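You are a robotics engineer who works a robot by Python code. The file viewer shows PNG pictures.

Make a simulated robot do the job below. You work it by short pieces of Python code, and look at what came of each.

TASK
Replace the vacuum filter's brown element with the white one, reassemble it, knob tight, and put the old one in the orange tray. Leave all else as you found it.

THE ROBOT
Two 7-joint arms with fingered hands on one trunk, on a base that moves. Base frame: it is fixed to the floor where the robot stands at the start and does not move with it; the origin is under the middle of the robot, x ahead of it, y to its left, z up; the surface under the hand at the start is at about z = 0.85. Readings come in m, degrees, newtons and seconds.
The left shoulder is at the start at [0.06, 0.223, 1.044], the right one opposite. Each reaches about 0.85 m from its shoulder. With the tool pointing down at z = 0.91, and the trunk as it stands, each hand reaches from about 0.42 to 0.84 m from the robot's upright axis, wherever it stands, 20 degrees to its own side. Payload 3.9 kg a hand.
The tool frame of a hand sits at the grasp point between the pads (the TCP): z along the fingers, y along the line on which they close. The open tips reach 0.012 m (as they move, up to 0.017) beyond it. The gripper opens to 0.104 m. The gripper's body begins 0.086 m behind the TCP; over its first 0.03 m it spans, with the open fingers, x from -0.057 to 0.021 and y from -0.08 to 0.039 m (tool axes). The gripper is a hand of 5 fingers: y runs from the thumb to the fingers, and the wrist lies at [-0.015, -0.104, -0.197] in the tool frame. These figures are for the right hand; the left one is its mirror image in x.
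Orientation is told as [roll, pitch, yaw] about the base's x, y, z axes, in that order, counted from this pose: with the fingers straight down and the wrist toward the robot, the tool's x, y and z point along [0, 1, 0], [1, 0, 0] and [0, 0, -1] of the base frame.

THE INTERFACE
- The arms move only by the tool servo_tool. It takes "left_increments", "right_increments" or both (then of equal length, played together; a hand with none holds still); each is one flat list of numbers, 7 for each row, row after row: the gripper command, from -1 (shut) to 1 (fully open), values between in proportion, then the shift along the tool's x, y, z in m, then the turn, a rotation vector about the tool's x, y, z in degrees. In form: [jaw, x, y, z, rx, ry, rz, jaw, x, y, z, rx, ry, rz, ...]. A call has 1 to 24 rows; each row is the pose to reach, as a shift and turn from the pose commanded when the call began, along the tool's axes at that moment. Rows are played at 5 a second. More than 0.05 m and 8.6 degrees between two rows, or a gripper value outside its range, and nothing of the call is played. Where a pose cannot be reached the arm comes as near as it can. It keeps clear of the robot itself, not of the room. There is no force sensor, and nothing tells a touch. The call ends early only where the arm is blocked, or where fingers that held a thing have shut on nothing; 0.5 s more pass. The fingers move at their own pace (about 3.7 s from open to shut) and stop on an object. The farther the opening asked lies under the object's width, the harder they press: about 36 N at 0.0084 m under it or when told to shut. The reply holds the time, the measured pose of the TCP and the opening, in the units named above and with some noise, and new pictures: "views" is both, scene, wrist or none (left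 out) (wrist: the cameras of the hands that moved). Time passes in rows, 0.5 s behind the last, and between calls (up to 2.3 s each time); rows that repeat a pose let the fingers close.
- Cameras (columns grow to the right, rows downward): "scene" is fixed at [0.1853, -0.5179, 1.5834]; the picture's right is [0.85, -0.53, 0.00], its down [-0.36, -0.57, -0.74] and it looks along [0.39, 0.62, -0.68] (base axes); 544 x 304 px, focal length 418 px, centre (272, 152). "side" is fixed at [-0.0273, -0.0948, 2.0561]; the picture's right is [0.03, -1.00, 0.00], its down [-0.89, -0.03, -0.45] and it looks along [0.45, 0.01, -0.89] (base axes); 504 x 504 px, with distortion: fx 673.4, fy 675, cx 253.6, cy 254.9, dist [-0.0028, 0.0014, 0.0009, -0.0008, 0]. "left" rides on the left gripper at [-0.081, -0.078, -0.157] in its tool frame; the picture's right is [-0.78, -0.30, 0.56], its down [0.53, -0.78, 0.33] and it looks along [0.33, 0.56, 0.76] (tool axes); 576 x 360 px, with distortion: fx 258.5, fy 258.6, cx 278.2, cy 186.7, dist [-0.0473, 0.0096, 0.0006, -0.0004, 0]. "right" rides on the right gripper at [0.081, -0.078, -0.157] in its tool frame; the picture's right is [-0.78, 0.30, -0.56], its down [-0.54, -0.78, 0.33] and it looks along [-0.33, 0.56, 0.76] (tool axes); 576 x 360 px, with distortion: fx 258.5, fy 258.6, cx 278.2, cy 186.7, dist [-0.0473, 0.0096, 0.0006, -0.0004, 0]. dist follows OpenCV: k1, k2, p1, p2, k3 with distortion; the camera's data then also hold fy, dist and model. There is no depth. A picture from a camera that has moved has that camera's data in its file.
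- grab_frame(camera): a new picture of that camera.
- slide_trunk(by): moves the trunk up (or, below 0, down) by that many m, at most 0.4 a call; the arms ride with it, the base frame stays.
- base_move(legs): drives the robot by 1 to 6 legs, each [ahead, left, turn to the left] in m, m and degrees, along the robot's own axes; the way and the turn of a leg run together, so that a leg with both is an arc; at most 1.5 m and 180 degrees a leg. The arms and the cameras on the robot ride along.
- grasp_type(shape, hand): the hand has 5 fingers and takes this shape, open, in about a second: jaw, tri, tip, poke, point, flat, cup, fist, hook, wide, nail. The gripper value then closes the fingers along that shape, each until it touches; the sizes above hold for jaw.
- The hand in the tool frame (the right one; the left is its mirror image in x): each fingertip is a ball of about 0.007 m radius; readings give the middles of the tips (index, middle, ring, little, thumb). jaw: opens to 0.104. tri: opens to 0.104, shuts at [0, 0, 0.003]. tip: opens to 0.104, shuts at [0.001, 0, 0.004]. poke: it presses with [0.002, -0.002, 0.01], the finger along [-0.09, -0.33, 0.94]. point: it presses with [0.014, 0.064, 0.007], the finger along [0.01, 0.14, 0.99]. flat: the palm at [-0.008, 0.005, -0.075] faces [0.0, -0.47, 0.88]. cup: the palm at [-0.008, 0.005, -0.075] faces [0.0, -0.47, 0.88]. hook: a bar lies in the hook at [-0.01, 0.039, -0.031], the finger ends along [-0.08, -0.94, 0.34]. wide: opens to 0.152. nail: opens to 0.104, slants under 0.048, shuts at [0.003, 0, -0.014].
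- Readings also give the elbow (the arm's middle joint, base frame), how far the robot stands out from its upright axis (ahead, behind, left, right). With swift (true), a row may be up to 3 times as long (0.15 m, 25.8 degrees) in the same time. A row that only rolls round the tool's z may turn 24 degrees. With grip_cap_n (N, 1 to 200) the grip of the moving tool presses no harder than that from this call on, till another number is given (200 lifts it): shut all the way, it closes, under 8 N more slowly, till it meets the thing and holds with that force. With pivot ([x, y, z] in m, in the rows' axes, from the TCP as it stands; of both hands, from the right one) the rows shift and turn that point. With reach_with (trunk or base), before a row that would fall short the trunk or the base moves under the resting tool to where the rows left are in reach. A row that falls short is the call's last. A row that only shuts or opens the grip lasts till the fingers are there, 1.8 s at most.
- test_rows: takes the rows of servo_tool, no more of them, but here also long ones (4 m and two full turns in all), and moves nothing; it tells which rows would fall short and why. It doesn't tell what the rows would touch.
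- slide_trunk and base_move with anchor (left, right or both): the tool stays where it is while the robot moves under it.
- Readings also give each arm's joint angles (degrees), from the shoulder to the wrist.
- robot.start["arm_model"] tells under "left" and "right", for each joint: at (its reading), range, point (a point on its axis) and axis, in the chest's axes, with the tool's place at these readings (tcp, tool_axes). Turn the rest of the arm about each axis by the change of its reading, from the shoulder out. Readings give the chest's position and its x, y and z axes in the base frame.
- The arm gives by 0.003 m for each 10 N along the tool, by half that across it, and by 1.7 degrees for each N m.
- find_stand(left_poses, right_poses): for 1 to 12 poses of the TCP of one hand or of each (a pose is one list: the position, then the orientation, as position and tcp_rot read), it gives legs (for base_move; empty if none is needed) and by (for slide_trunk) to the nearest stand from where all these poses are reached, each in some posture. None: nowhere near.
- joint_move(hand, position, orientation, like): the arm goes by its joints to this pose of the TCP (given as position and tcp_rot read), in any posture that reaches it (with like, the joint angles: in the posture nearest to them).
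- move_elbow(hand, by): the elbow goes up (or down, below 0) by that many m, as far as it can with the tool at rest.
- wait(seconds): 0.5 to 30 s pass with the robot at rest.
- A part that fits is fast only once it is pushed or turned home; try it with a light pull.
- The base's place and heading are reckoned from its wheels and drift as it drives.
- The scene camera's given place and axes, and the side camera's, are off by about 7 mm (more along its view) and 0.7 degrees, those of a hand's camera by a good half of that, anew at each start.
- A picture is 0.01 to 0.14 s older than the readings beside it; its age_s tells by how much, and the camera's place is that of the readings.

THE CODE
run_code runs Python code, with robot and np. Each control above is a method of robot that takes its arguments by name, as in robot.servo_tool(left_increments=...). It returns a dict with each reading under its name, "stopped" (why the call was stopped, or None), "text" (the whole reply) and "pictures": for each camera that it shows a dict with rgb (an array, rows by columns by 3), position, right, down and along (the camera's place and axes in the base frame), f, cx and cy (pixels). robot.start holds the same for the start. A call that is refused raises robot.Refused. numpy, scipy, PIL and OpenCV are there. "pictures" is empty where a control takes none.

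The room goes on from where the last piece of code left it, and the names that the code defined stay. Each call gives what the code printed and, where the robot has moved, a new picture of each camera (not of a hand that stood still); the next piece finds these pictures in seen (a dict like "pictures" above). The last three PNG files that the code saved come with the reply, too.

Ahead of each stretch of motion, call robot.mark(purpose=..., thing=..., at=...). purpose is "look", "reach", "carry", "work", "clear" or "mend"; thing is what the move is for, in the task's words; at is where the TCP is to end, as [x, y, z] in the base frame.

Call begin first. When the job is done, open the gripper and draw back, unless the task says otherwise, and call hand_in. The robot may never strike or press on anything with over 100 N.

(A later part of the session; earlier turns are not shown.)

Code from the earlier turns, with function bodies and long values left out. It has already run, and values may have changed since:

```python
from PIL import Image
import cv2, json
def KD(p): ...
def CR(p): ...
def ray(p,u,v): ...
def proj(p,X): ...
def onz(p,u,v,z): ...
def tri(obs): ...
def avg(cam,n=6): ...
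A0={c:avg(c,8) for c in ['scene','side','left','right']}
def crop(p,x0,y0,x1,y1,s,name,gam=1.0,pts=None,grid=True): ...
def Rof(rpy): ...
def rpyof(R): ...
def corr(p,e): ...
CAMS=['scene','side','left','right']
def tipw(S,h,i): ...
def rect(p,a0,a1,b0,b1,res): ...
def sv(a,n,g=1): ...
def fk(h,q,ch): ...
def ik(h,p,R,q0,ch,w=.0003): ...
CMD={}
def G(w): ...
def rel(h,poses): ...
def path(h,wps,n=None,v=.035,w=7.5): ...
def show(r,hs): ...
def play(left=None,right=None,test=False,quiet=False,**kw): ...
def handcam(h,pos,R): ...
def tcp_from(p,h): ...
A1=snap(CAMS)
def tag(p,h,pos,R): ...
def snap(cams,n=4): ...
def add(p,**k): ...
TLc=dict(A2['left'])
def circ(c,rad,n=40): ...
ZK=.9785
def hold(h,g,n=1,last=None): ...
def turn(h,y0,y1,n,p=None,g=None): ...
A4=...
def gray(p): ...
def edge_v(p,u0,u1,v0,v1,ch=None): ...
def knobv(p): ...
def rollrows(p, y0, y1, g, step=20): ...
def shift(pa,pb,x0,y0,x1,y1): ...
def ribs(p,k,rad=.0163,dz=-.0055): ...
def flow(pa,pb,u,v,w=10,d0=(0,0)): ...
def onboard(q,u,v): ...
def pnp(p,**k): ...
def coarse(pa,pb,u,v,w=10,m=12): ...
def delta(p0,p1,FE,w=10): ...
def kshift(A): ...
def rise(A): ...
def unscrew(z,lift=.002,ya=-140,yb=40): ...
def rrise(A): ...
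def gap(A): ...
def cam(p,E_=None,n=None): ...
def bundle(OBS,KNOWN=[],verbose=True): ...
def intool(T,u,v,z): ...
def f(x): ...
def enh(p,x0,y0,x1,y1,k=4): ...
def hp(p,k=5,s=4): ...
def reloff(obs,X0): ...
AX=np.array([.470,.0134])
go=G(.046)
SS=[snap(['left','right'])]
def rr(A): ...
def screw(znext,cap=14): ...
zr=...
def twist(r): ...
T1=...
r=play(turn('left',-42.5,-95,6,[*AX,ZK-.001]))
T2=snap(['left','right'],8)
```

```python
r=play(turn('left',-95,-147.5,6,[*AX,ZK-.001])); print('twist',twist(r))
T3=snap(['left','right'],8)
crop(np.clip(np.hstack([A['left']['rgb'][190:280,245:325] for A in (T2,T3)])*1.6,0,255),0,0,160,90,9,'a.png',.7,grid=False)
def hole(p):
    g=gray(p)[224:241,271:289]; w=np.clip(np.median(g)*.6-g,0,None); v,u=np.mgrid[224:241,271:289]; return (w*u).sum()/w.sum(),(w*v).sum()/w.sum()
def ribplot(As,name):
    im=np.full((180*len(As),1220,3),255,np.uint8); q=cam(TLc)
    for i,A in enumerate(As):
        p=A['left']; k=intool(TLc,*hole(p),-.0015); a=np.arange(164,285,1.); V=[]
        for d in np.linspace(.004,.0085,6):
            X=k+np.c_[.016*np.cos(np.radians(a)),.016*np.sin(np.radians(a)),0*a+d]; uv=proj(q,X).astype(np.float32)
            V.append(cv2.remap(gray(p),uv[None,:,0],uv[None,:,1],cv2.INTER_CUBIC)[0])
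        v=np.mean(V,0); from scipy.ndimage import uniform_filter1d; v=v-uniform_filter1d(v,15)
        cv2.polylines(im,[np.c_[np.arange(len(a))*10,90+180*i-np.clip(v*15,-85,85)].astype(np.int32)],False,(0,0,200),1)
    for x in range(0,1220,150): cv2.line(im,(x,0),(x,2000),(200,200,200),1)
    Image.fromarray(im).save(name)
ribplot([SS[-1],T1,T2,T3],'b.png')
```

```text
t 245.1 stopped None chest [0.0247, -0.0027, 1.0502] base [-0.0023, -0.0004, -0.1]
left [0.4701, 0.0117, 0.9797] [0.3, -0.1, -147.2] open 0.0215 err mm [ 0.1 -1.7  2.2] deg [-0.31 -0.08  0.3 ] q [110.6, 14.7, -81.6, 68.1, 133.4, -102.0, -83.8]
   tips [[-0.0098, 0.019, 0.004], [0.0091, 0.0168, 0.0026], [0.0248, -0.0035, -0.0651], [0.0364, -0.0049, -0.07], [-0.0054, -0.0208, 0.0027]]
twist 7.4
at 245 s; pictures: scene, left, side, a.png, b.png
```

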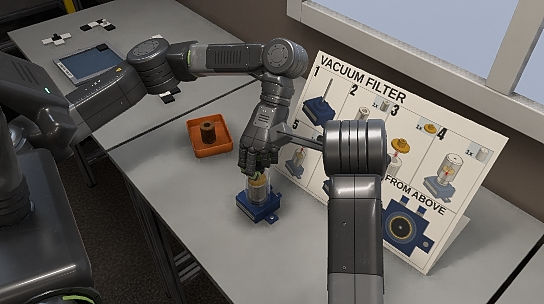

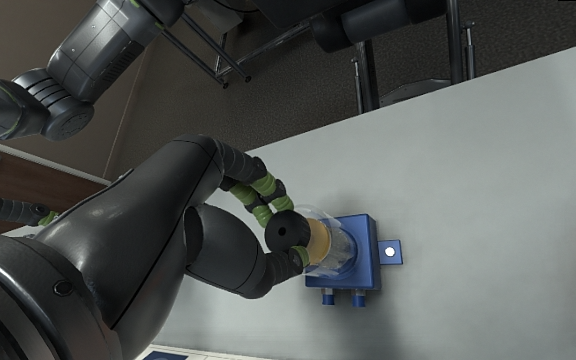

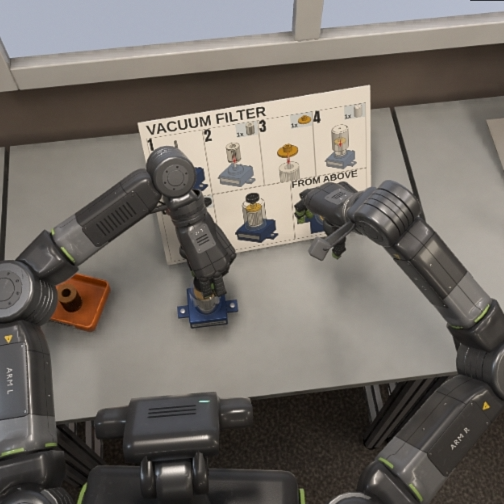

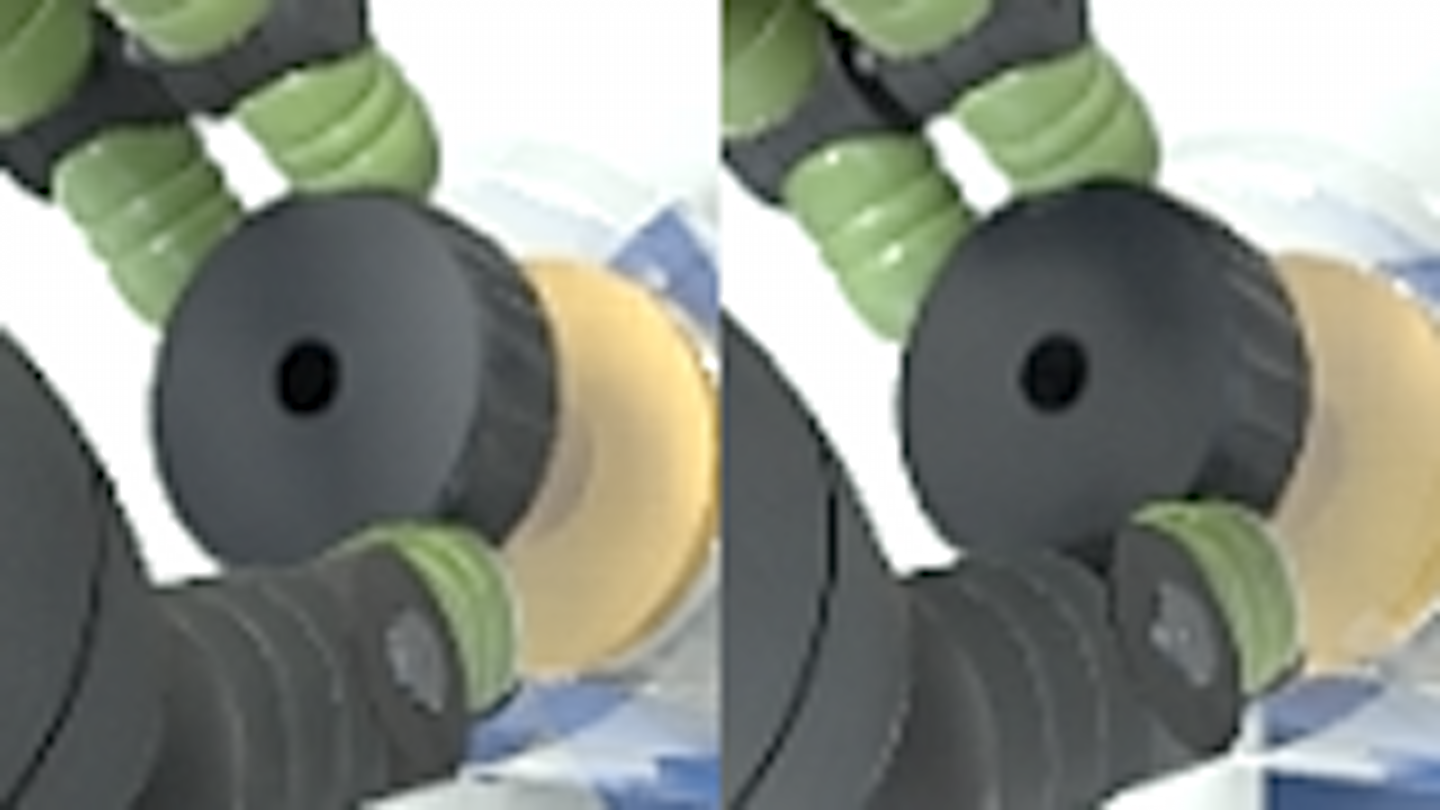

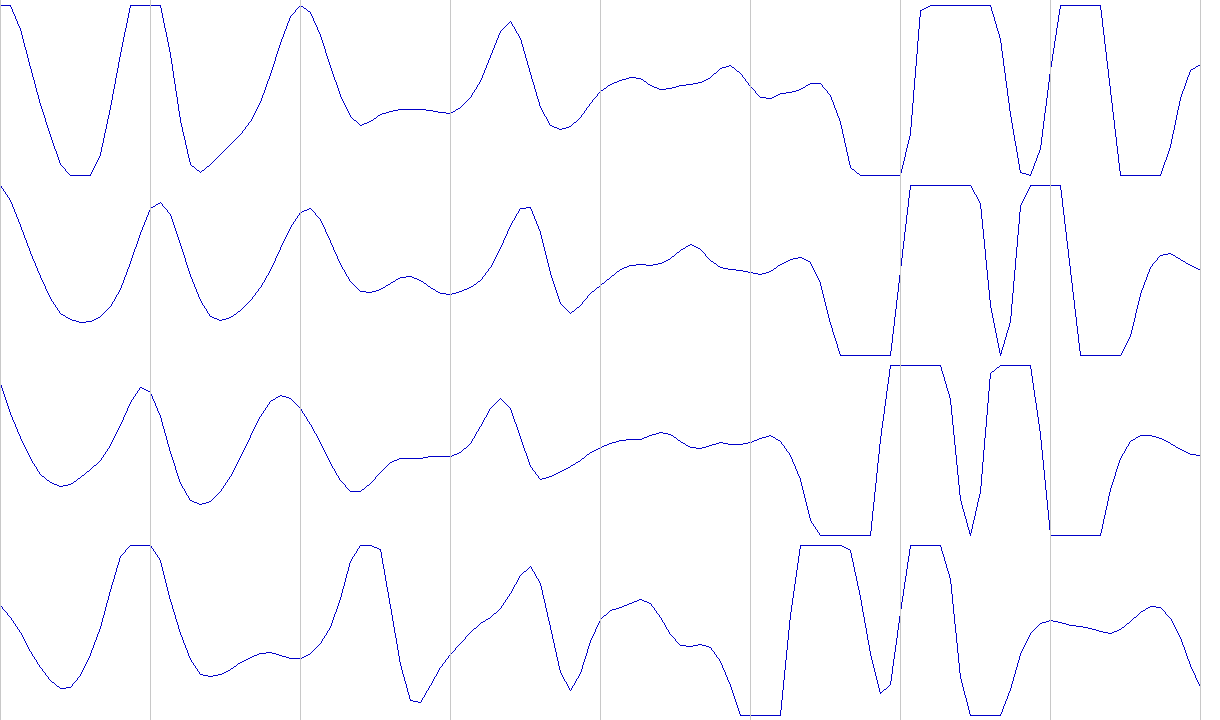

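```python
pl=hold('left',go)+rollrows([*AX,ZK-.0008],-147.5,10,go,19); pl+=hold('left',-1,1,pl[-1])
r=play(pl,grip_cap_n=36); print('twist',twist(r))
T4=snap(['left','right'],8)
r=play(turn('left',10,-42.5,6,[*AX,ZK-.001])); print('twist',twist(r))
T5=snap(['left','right'],8)
crop(np.clip(np.hstack([A['left']['rgb'][190:280,245:325] for A in (T4,T5)])*1.6,0,255),0,0,160,90,9,'a.png',.7,grid=False)
crop(np.hstack([A['right']['rgb'][45:125,55:125] for A in (T4,T5)]),0,0,140,80,10,'c.png',.55,grid=False)
ribplot([T4,T5],'b.png')
```

```text
t 250.5 stopped None chest [0.0224, -0.001, 1.0488] base [-0.0023, -0.0004, -0.1]
left [0.4694, 0.0147, 0.9796] [0.2, 0.1, 10.3] open 0.0217 err mm [-0.6  1.3  1.9] deg [0.18 0.13 0.3 ] q [145.2, 15.6, -112.1, 110.6, 91.2, -74.8, 101.5]
   tips [[-0.0098, 0.019, 0.004], [0.0075, 0.02, 0.0032], [0.0251, -0.0067, -0.0607], [0.036, -0.0076, -0.0669], [-0.0023, -0.02, 0.0031]]
twist 1.7
t 252.2 stopped None chest [0.0229, 0.0002, 1.0508] base [-0.0023, -0.0004, -0.1]
left [0.4706, 0.0161, 0.9788] [0.2, -0.3, -42.1] open 0.0204 err mm [0.6 2.7 1.3] deg [-0.05 -0.36  0.4 ] q [135.4, 32.2, -106.5, 112.2, 94.7, -52.3, 41.4]
   tips [[-0.0098, 0.019, 0.004], [0.0117, 0.0165, 0.0028], [0.0251, -0.0047, -0.0669], [0.037, -0.0066, -0.0715], [-0.008, -0.019, 0.0022]]
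twist 13.7
at 252 s; pictures: scene, left, side, a.png, c.png, b.png
```

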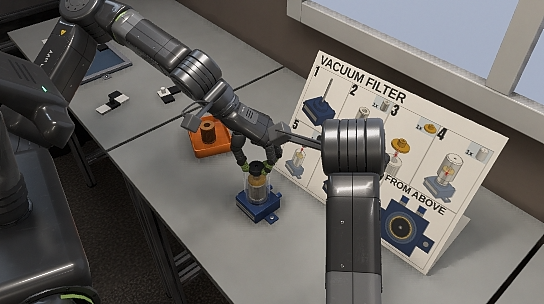

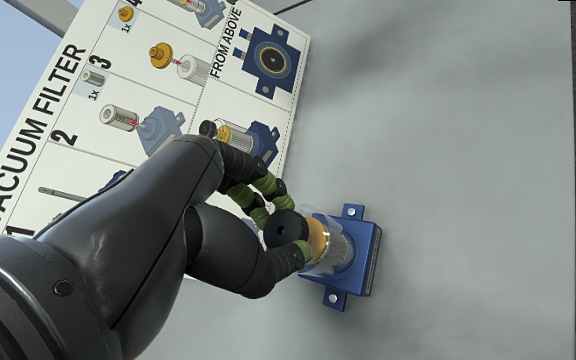

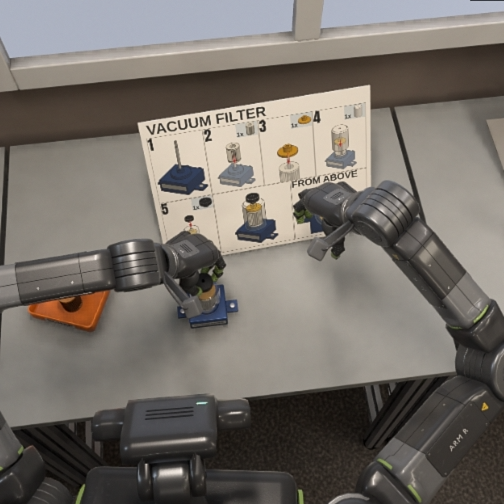

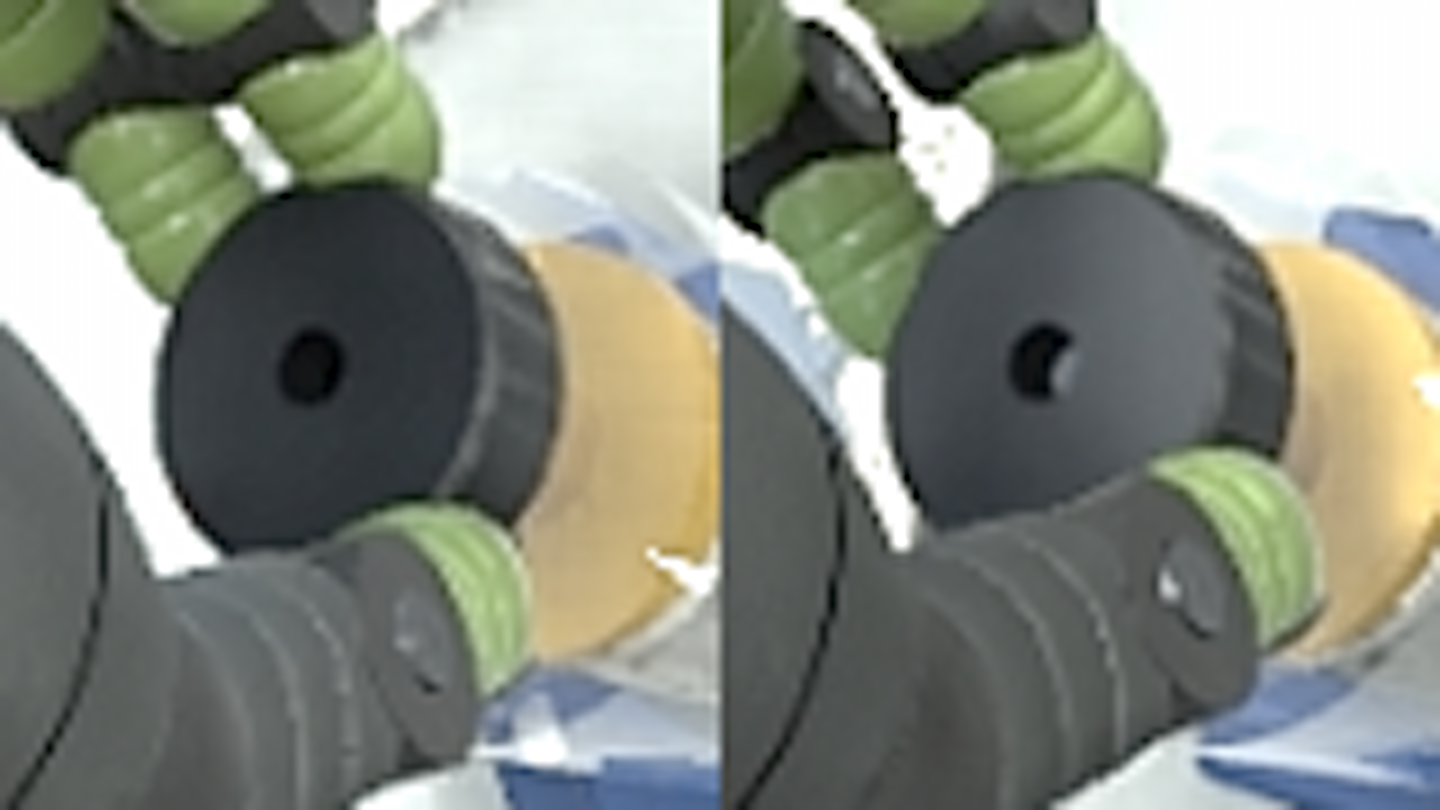

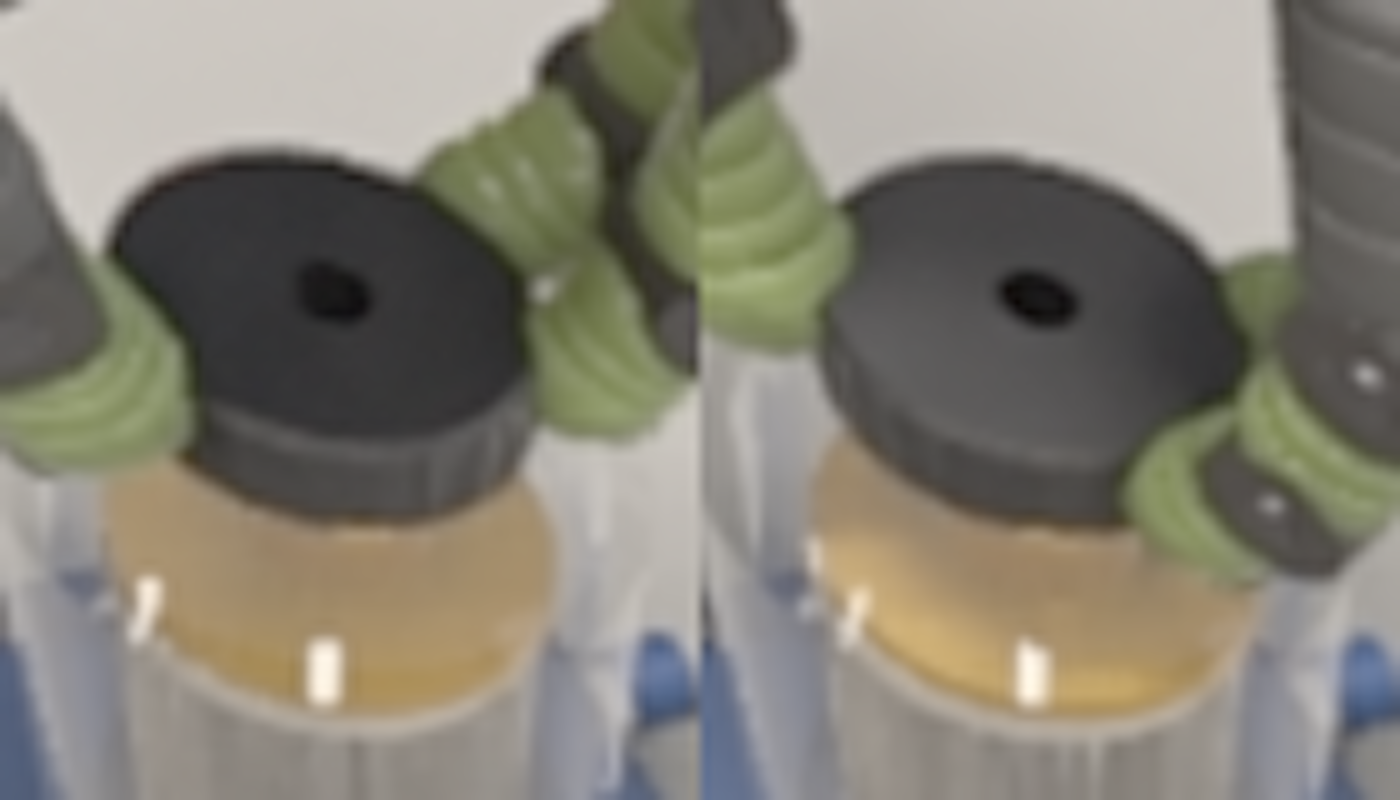

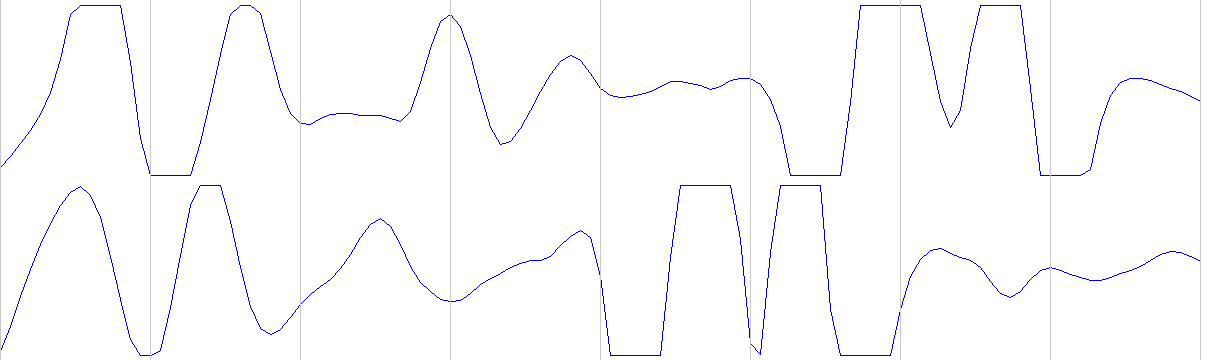

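```python
r=play(turn('left',-42.5,-65,4,[*AX,ZK-.001])); print('twist',twist(r))
T6=snap(['left','right'],8)
crop(np.clip(np.hstack([A['left']['rgb'][190:280,245:325] for A in (T5,T6)])*1.6,0,255),0,0,160,90,9,'a.png',.7,grid=False)
crop(np.clip(np.hstack([A['right']['rgb'][55:105,58:118] for A in (T4,T5,T6)])*2.2,0,255),0,0,180,50,8,'c.png',.9,grid=False)
ribplot([T4,T5,T6],'b.png')
```

```text
t 253.5 stopped None chest [0.0242, 0.0001, 1.0507] base [-0.0022, -0.0004, -0.1]
left [0.4732, 0.0161, 0.9794] [0.5, -0.2, -63.8] open 0.0204 err mm [3.2 2.7 1.9] deg [ 0.04 -0.54  1.2 ] q [126.6, 34.8, -98.6, 106.1, 107.6, -53.5, 7.3]
   tips [[-0.0084, 0.0209, 0.0046], [0.0113, 0.0159, 0.003], [0.0251, -0.0047, -0.0669], [0.037, -0.0066, -0.0715], [-0.0092, -0.0192, 0.0023]]
twist 15.8
at 253 s; pictures: scene, left, side, a.png, c.png, b.png
```

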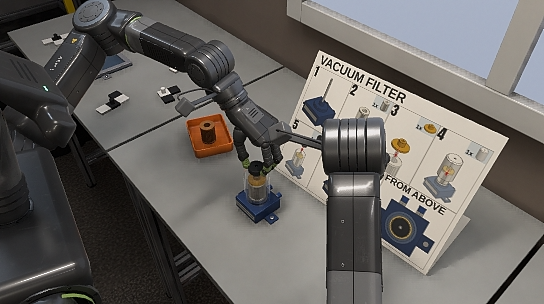

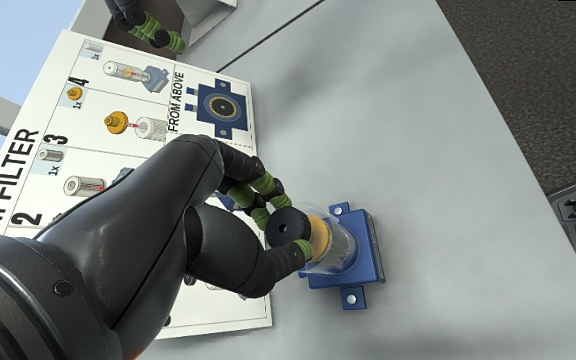

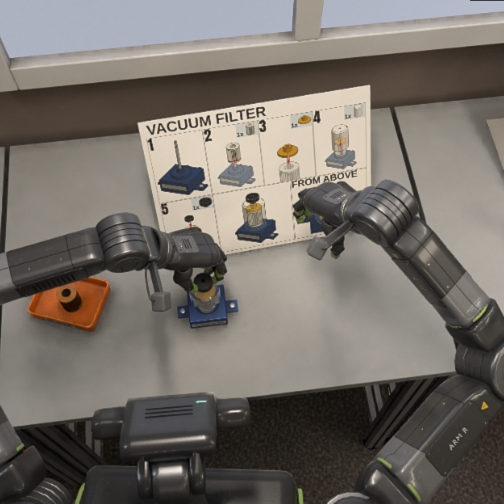

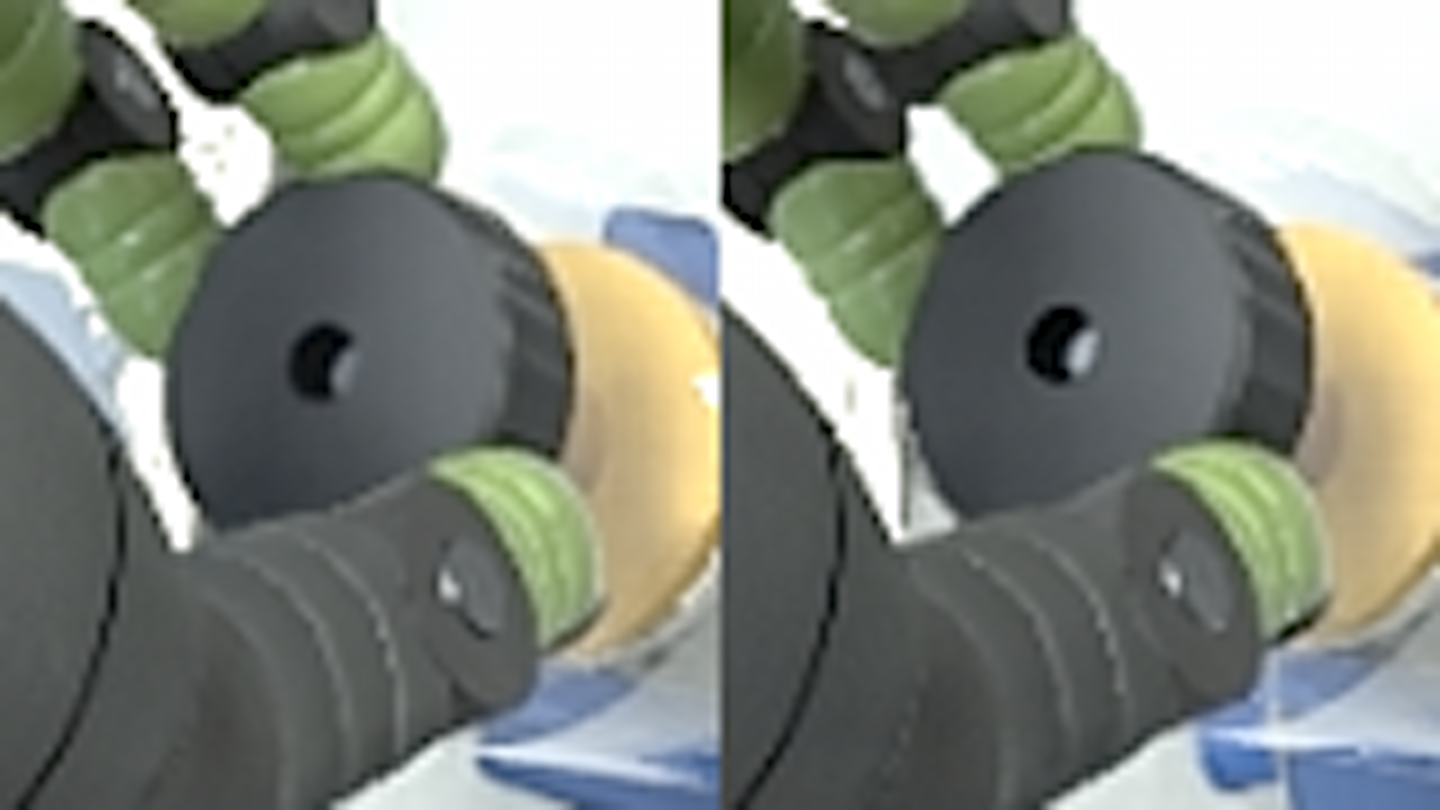

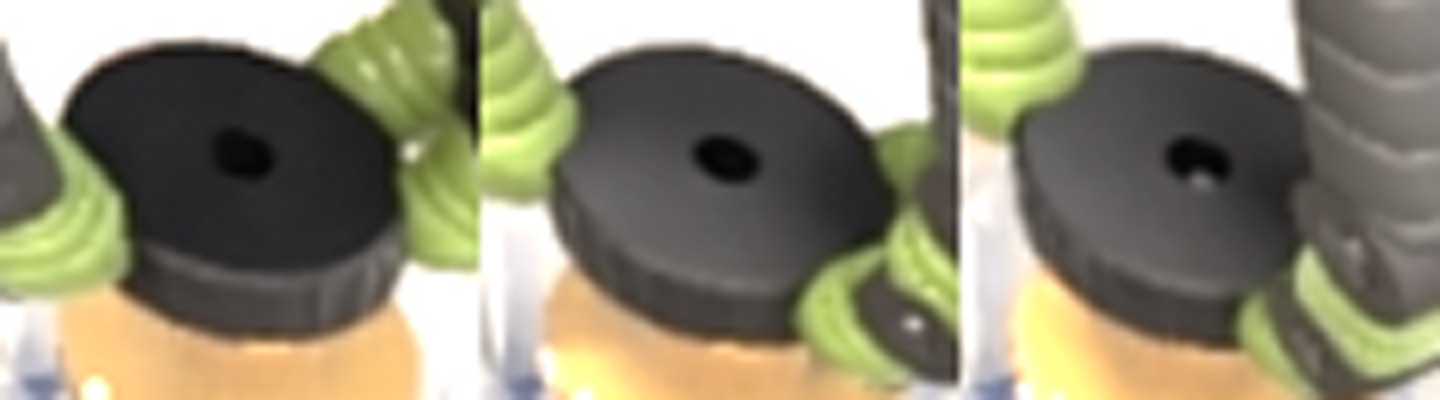

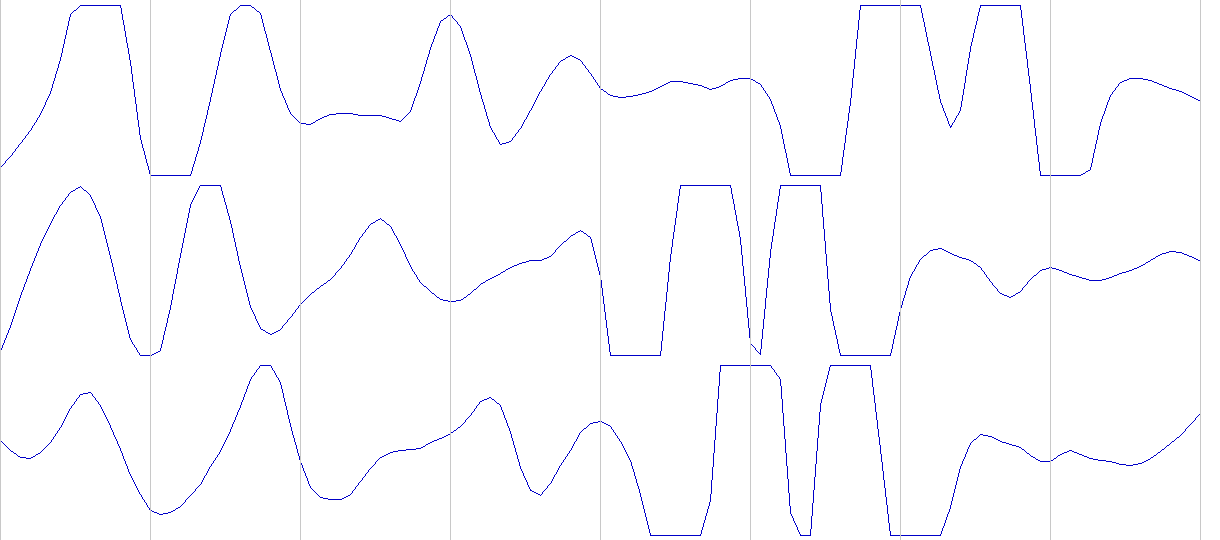

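```python
r=play(turn('left',-65,-85,4,[*AX,ZK-.001])); print('twist',twist(r))
T7=snap(['left','right'],8)
crop(np.clip(np.hstack([A['left']['rgb'][190:280,245:325] for A in (T6,T7)])*1.6,0,255),0,0,160,90,9,'a.png',.7,grid=False)
crop(np.clip(np.hstack([A['right']['rgb'][55:105,58:118] for A in (T5,T6,T7)])*2.2,0,255),0,0,180,50,8,'c.png',.9,grid=False)
ribplot([T5,T6,T7],'b.png')
```

```text
t 254.7 stopped None chest [0.0266, 0.0003, 1.0494] base [-0.0023, -0.0004, -0.1]
left [0.4752, 0.0154, 0.9786] [0.8, -0.6, -83.5] open 0.0186 err mm [5.2 2.  1.1] deg [-0.52 -0.86  1.5 ] q [119.9, 33.6, -92.1, 98.4, 119.2, -60.4, -20.7]
   tips [[-0.0117, 0.021, 0.004], [0.012, 0.0142, 0.0023], [0.0251, -0.0047, -0.0669], [0.037, -0.0066, -0.0715], [-0.0132, -0.0163, 0.0017]]
twist 21.5
at 255 s; pictures: scene, left, side, a.png, c.png, b.png
```

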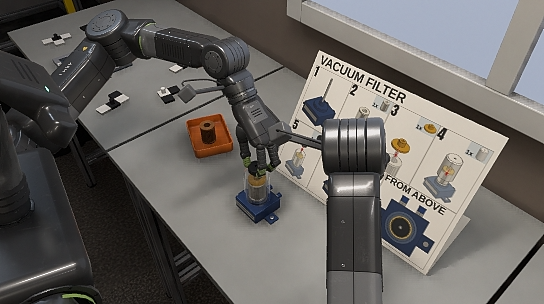

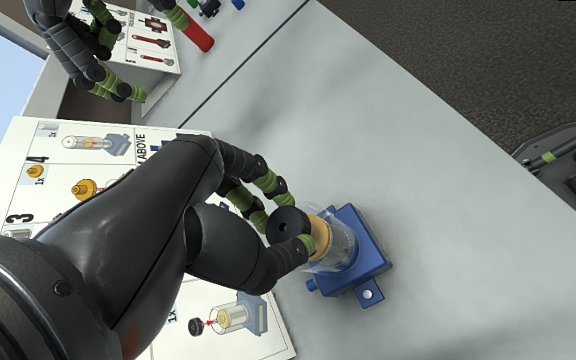

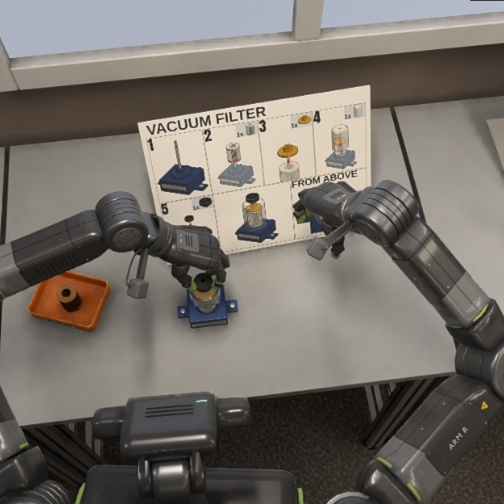

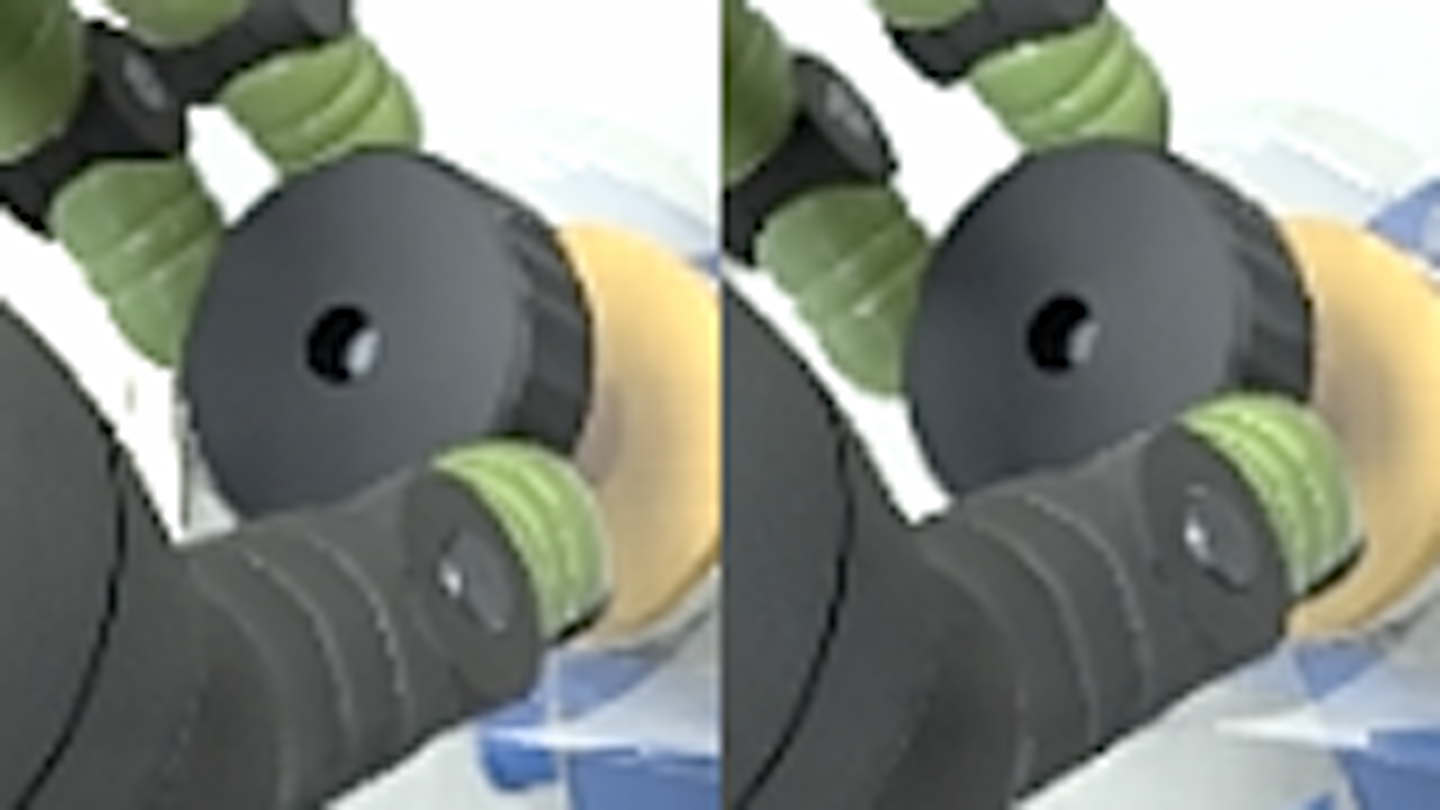

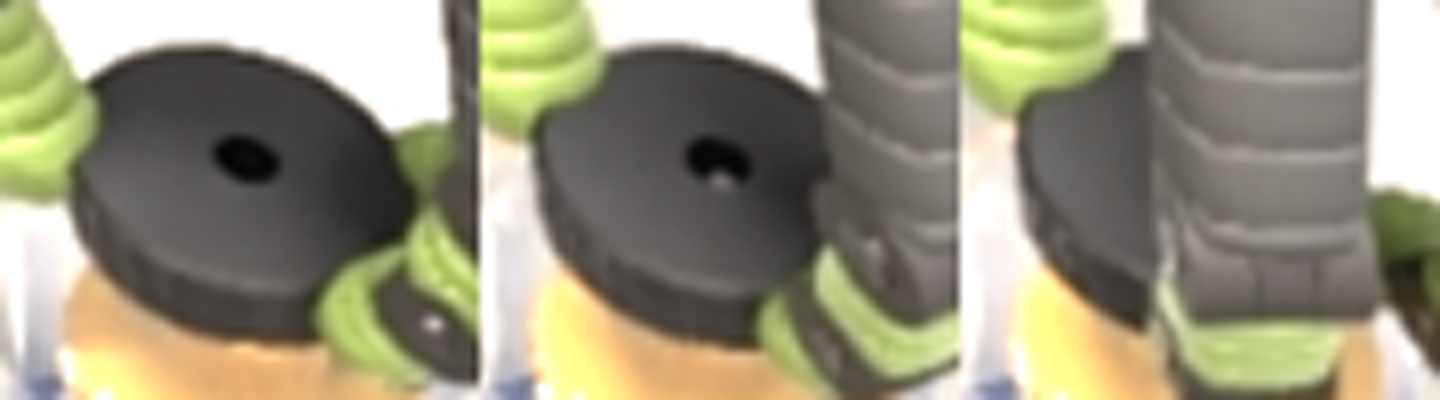

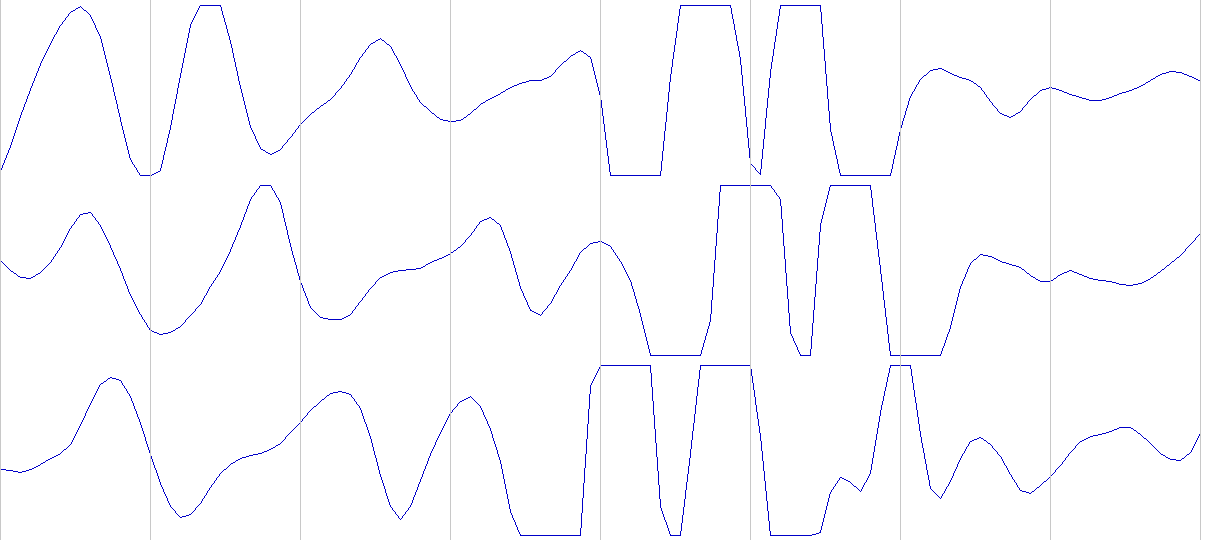

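```python
robot.mark(purpose='clear',thing='knob',at=[.50,.17,1.07])
pl=hold('left',G(.06)); CM=dict(CMD['left']); CMD['left']['g']=G(.06)
pl+=path('left',[([*AX,1.02],-85,G(.075)),([.50,.17,1.07],-60,1)],n=10)
pr=[(CMD['right']['p'],CMD['right']['R'],1)]*len(pl)
r=play(pl,pr)
```

```text
t 258.7 stopped None chest [0.0232, 0.0008, 1.0505] base [-0.0023, -0.0004, -0.1]
left [0.4982, 0.1714, 1.0723] [-0.2, -0.2, -59.8] open 0.1041 err mm [-1.8  1.4  2.3] deg [-0.27  0.07  0.2 ] q [131.9, 50.6, -92.9, 94.3, 120.5, -73.3, -12.5]
   tips [[-0.0097, 0.0589, 0.0026], [0.0091, 0.0588, 0.0036], [0.0243, -0.0066, -0.0558], [0.0371, -0.0086, -0.0622], [-0.0002, -0.0602, 0.002]]
right [0.5281, -0.1853, 1.0558] [0.0, 0.2, 35.9] open 0.0975 err mm [-1.9 -0.3  0.8] deg [-0.12  0.16 -0.1 ] q [105.0, 46.3, -56.7, 97.8, -91.8, 90.6, -164.1]
   tips [[0.0089, 0.0599, 0.0025], [-0.0091, 0.0586, 0.0039], [-0.0249, -0.007, -0.0552], [-0.0352, -0.0069, -0.0616], [-0.0012, -0.0595, 0.0022]]
at 259 s; pictures: scene, right, left, side
```

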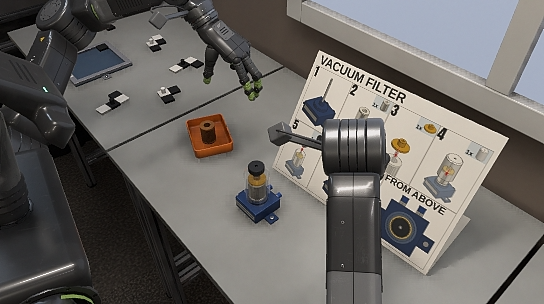

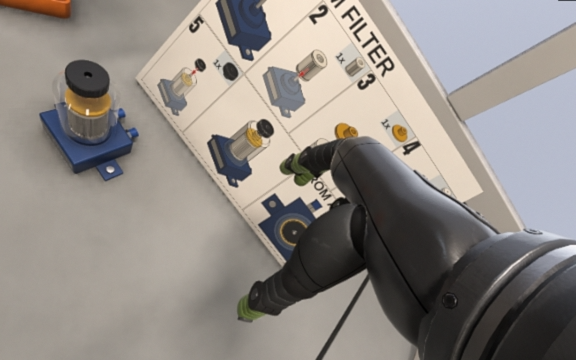

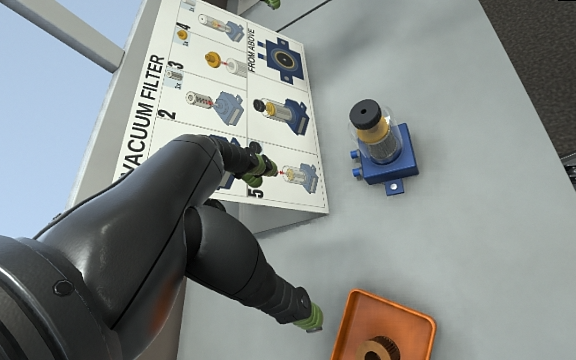

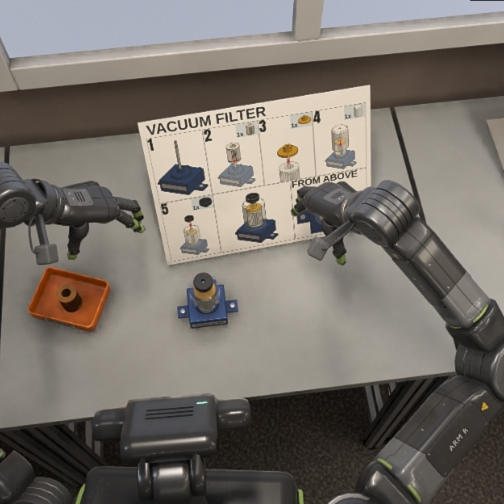

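```python
AF=snap(CAMS,8)
crop(np.hstack([A['right']['rgb'][50:185,32:145] for A in (A1,AF)]),0,0,226,135,7,'a.png',.7,grid=False)
print('tab',shift(A1['right'],AF['right'],95,160,128,183),'knob',shift(A1['right'],AF['right'],62,54,114,98),'scene knob',shift(A0['scene'],AF['scene'],244,156,268,176))
crop(np.hstack([A['side']['rgb'][70:350,10:390] for A in (A0,AF)]),0,0,760,280,2,'b.png',.9,grid=False)
crop(np.hstack([A['scene']['rgb'][105:230,180:290] for A in (A0,AF)]),0,0,220,125,7,'c.png',.8,grid=False)
```

```text
tab [0.06 1.27 0.99] knob [-0.96  1.54  0.98] scene knob [-0.03  0.02  0.99]
at 276 s; pictures: a.png, b.png, c.png
```

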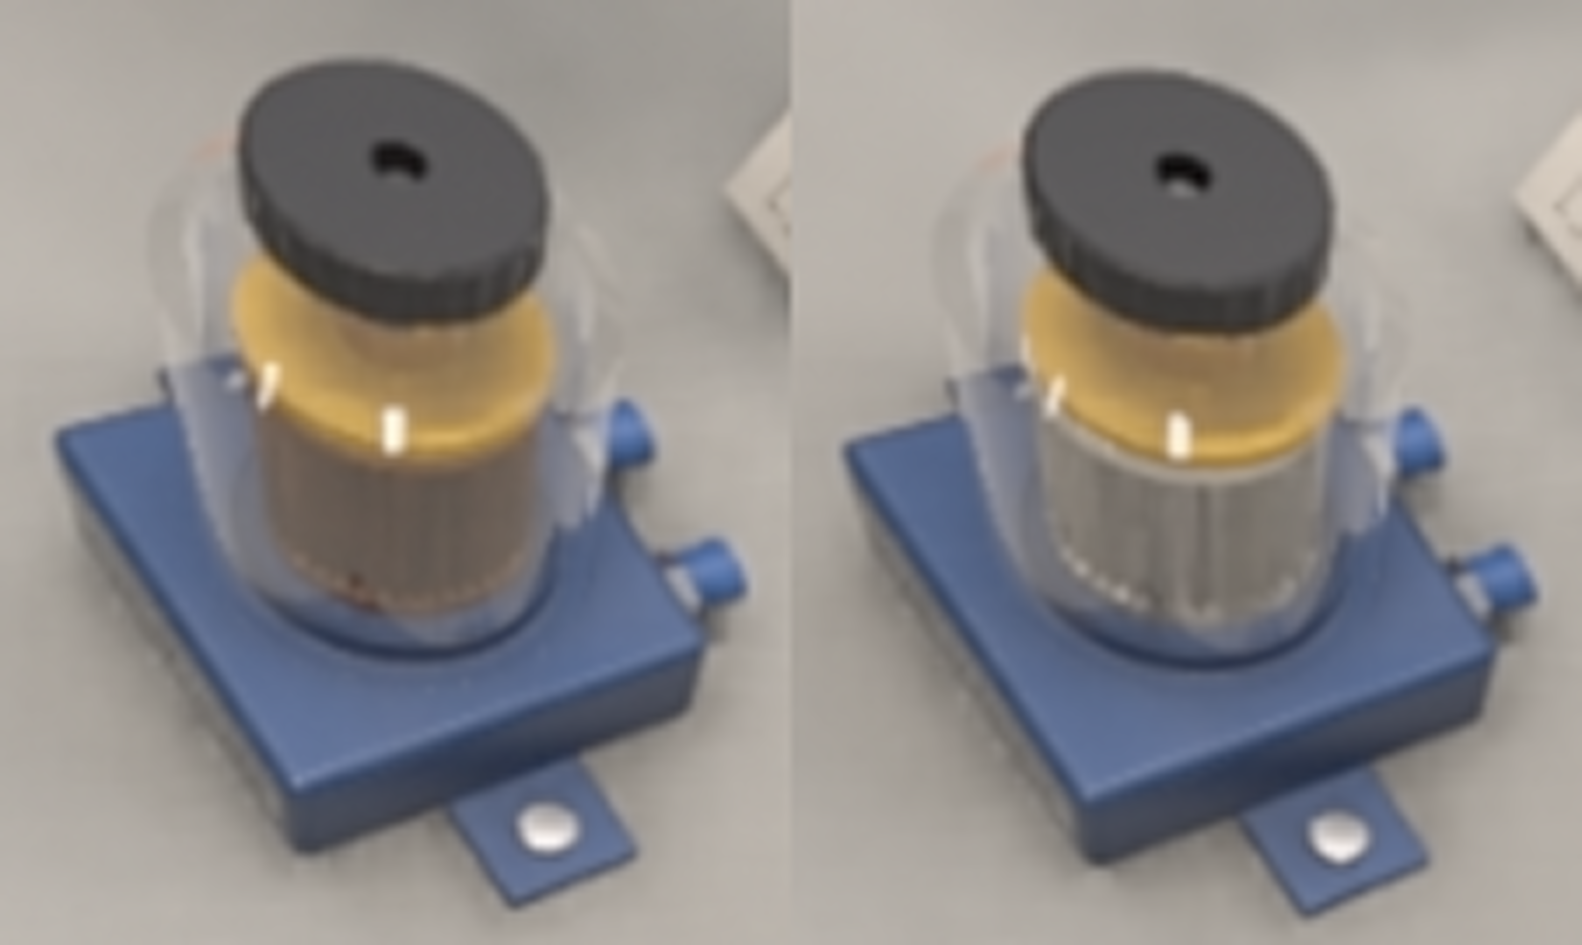

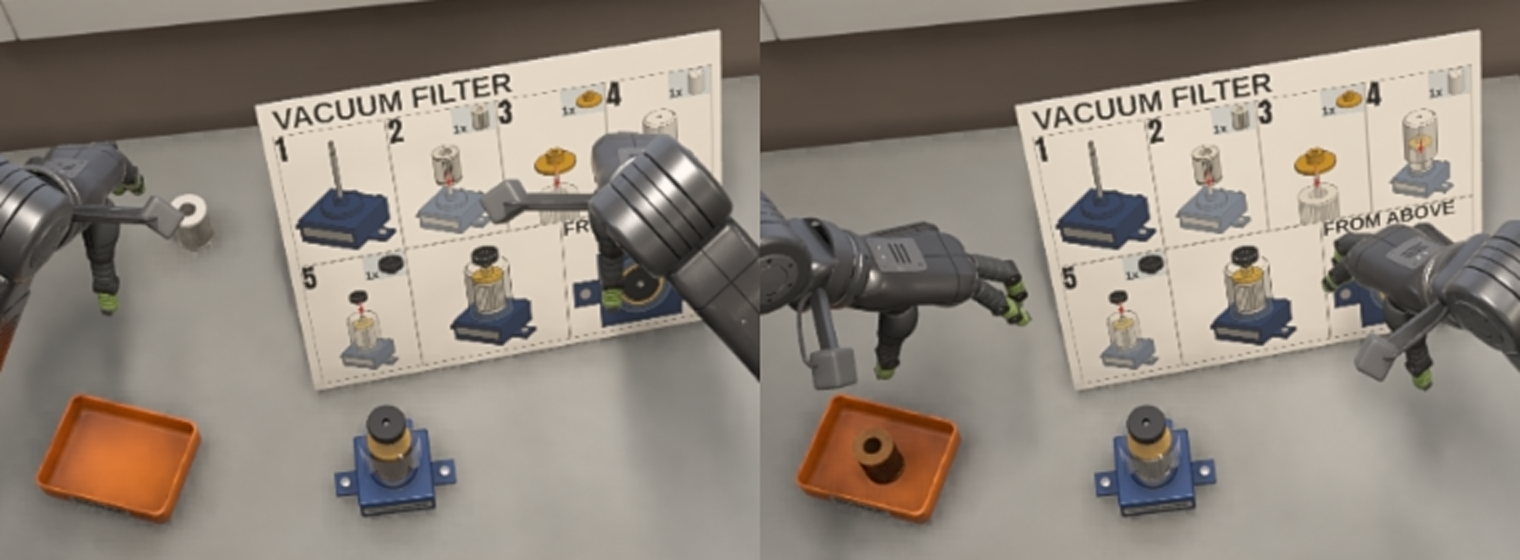

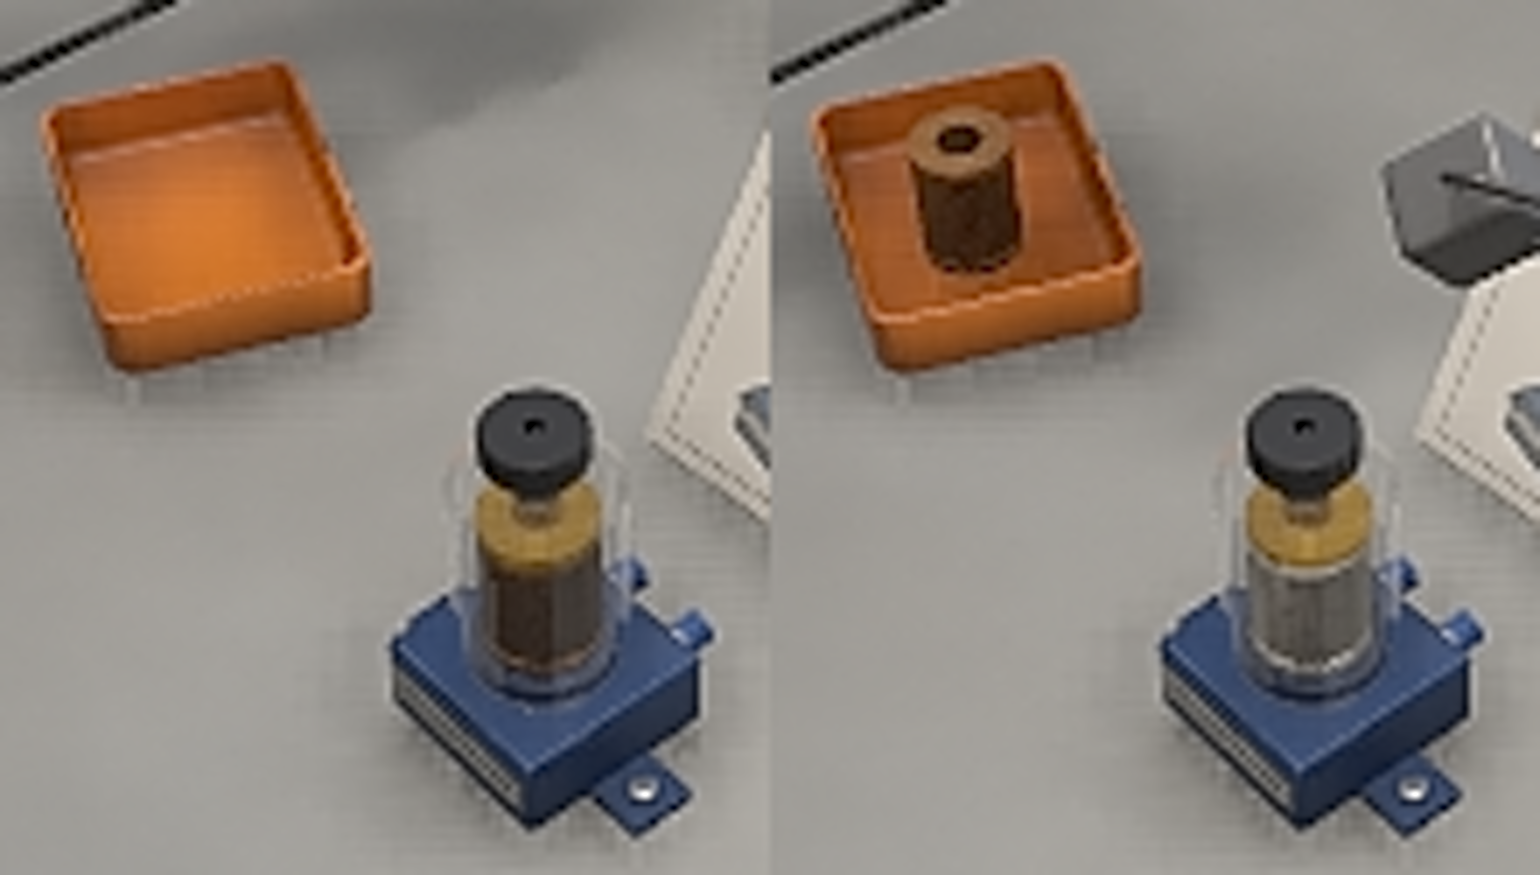

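Request:
hand_in()

```text
Handed in.
```

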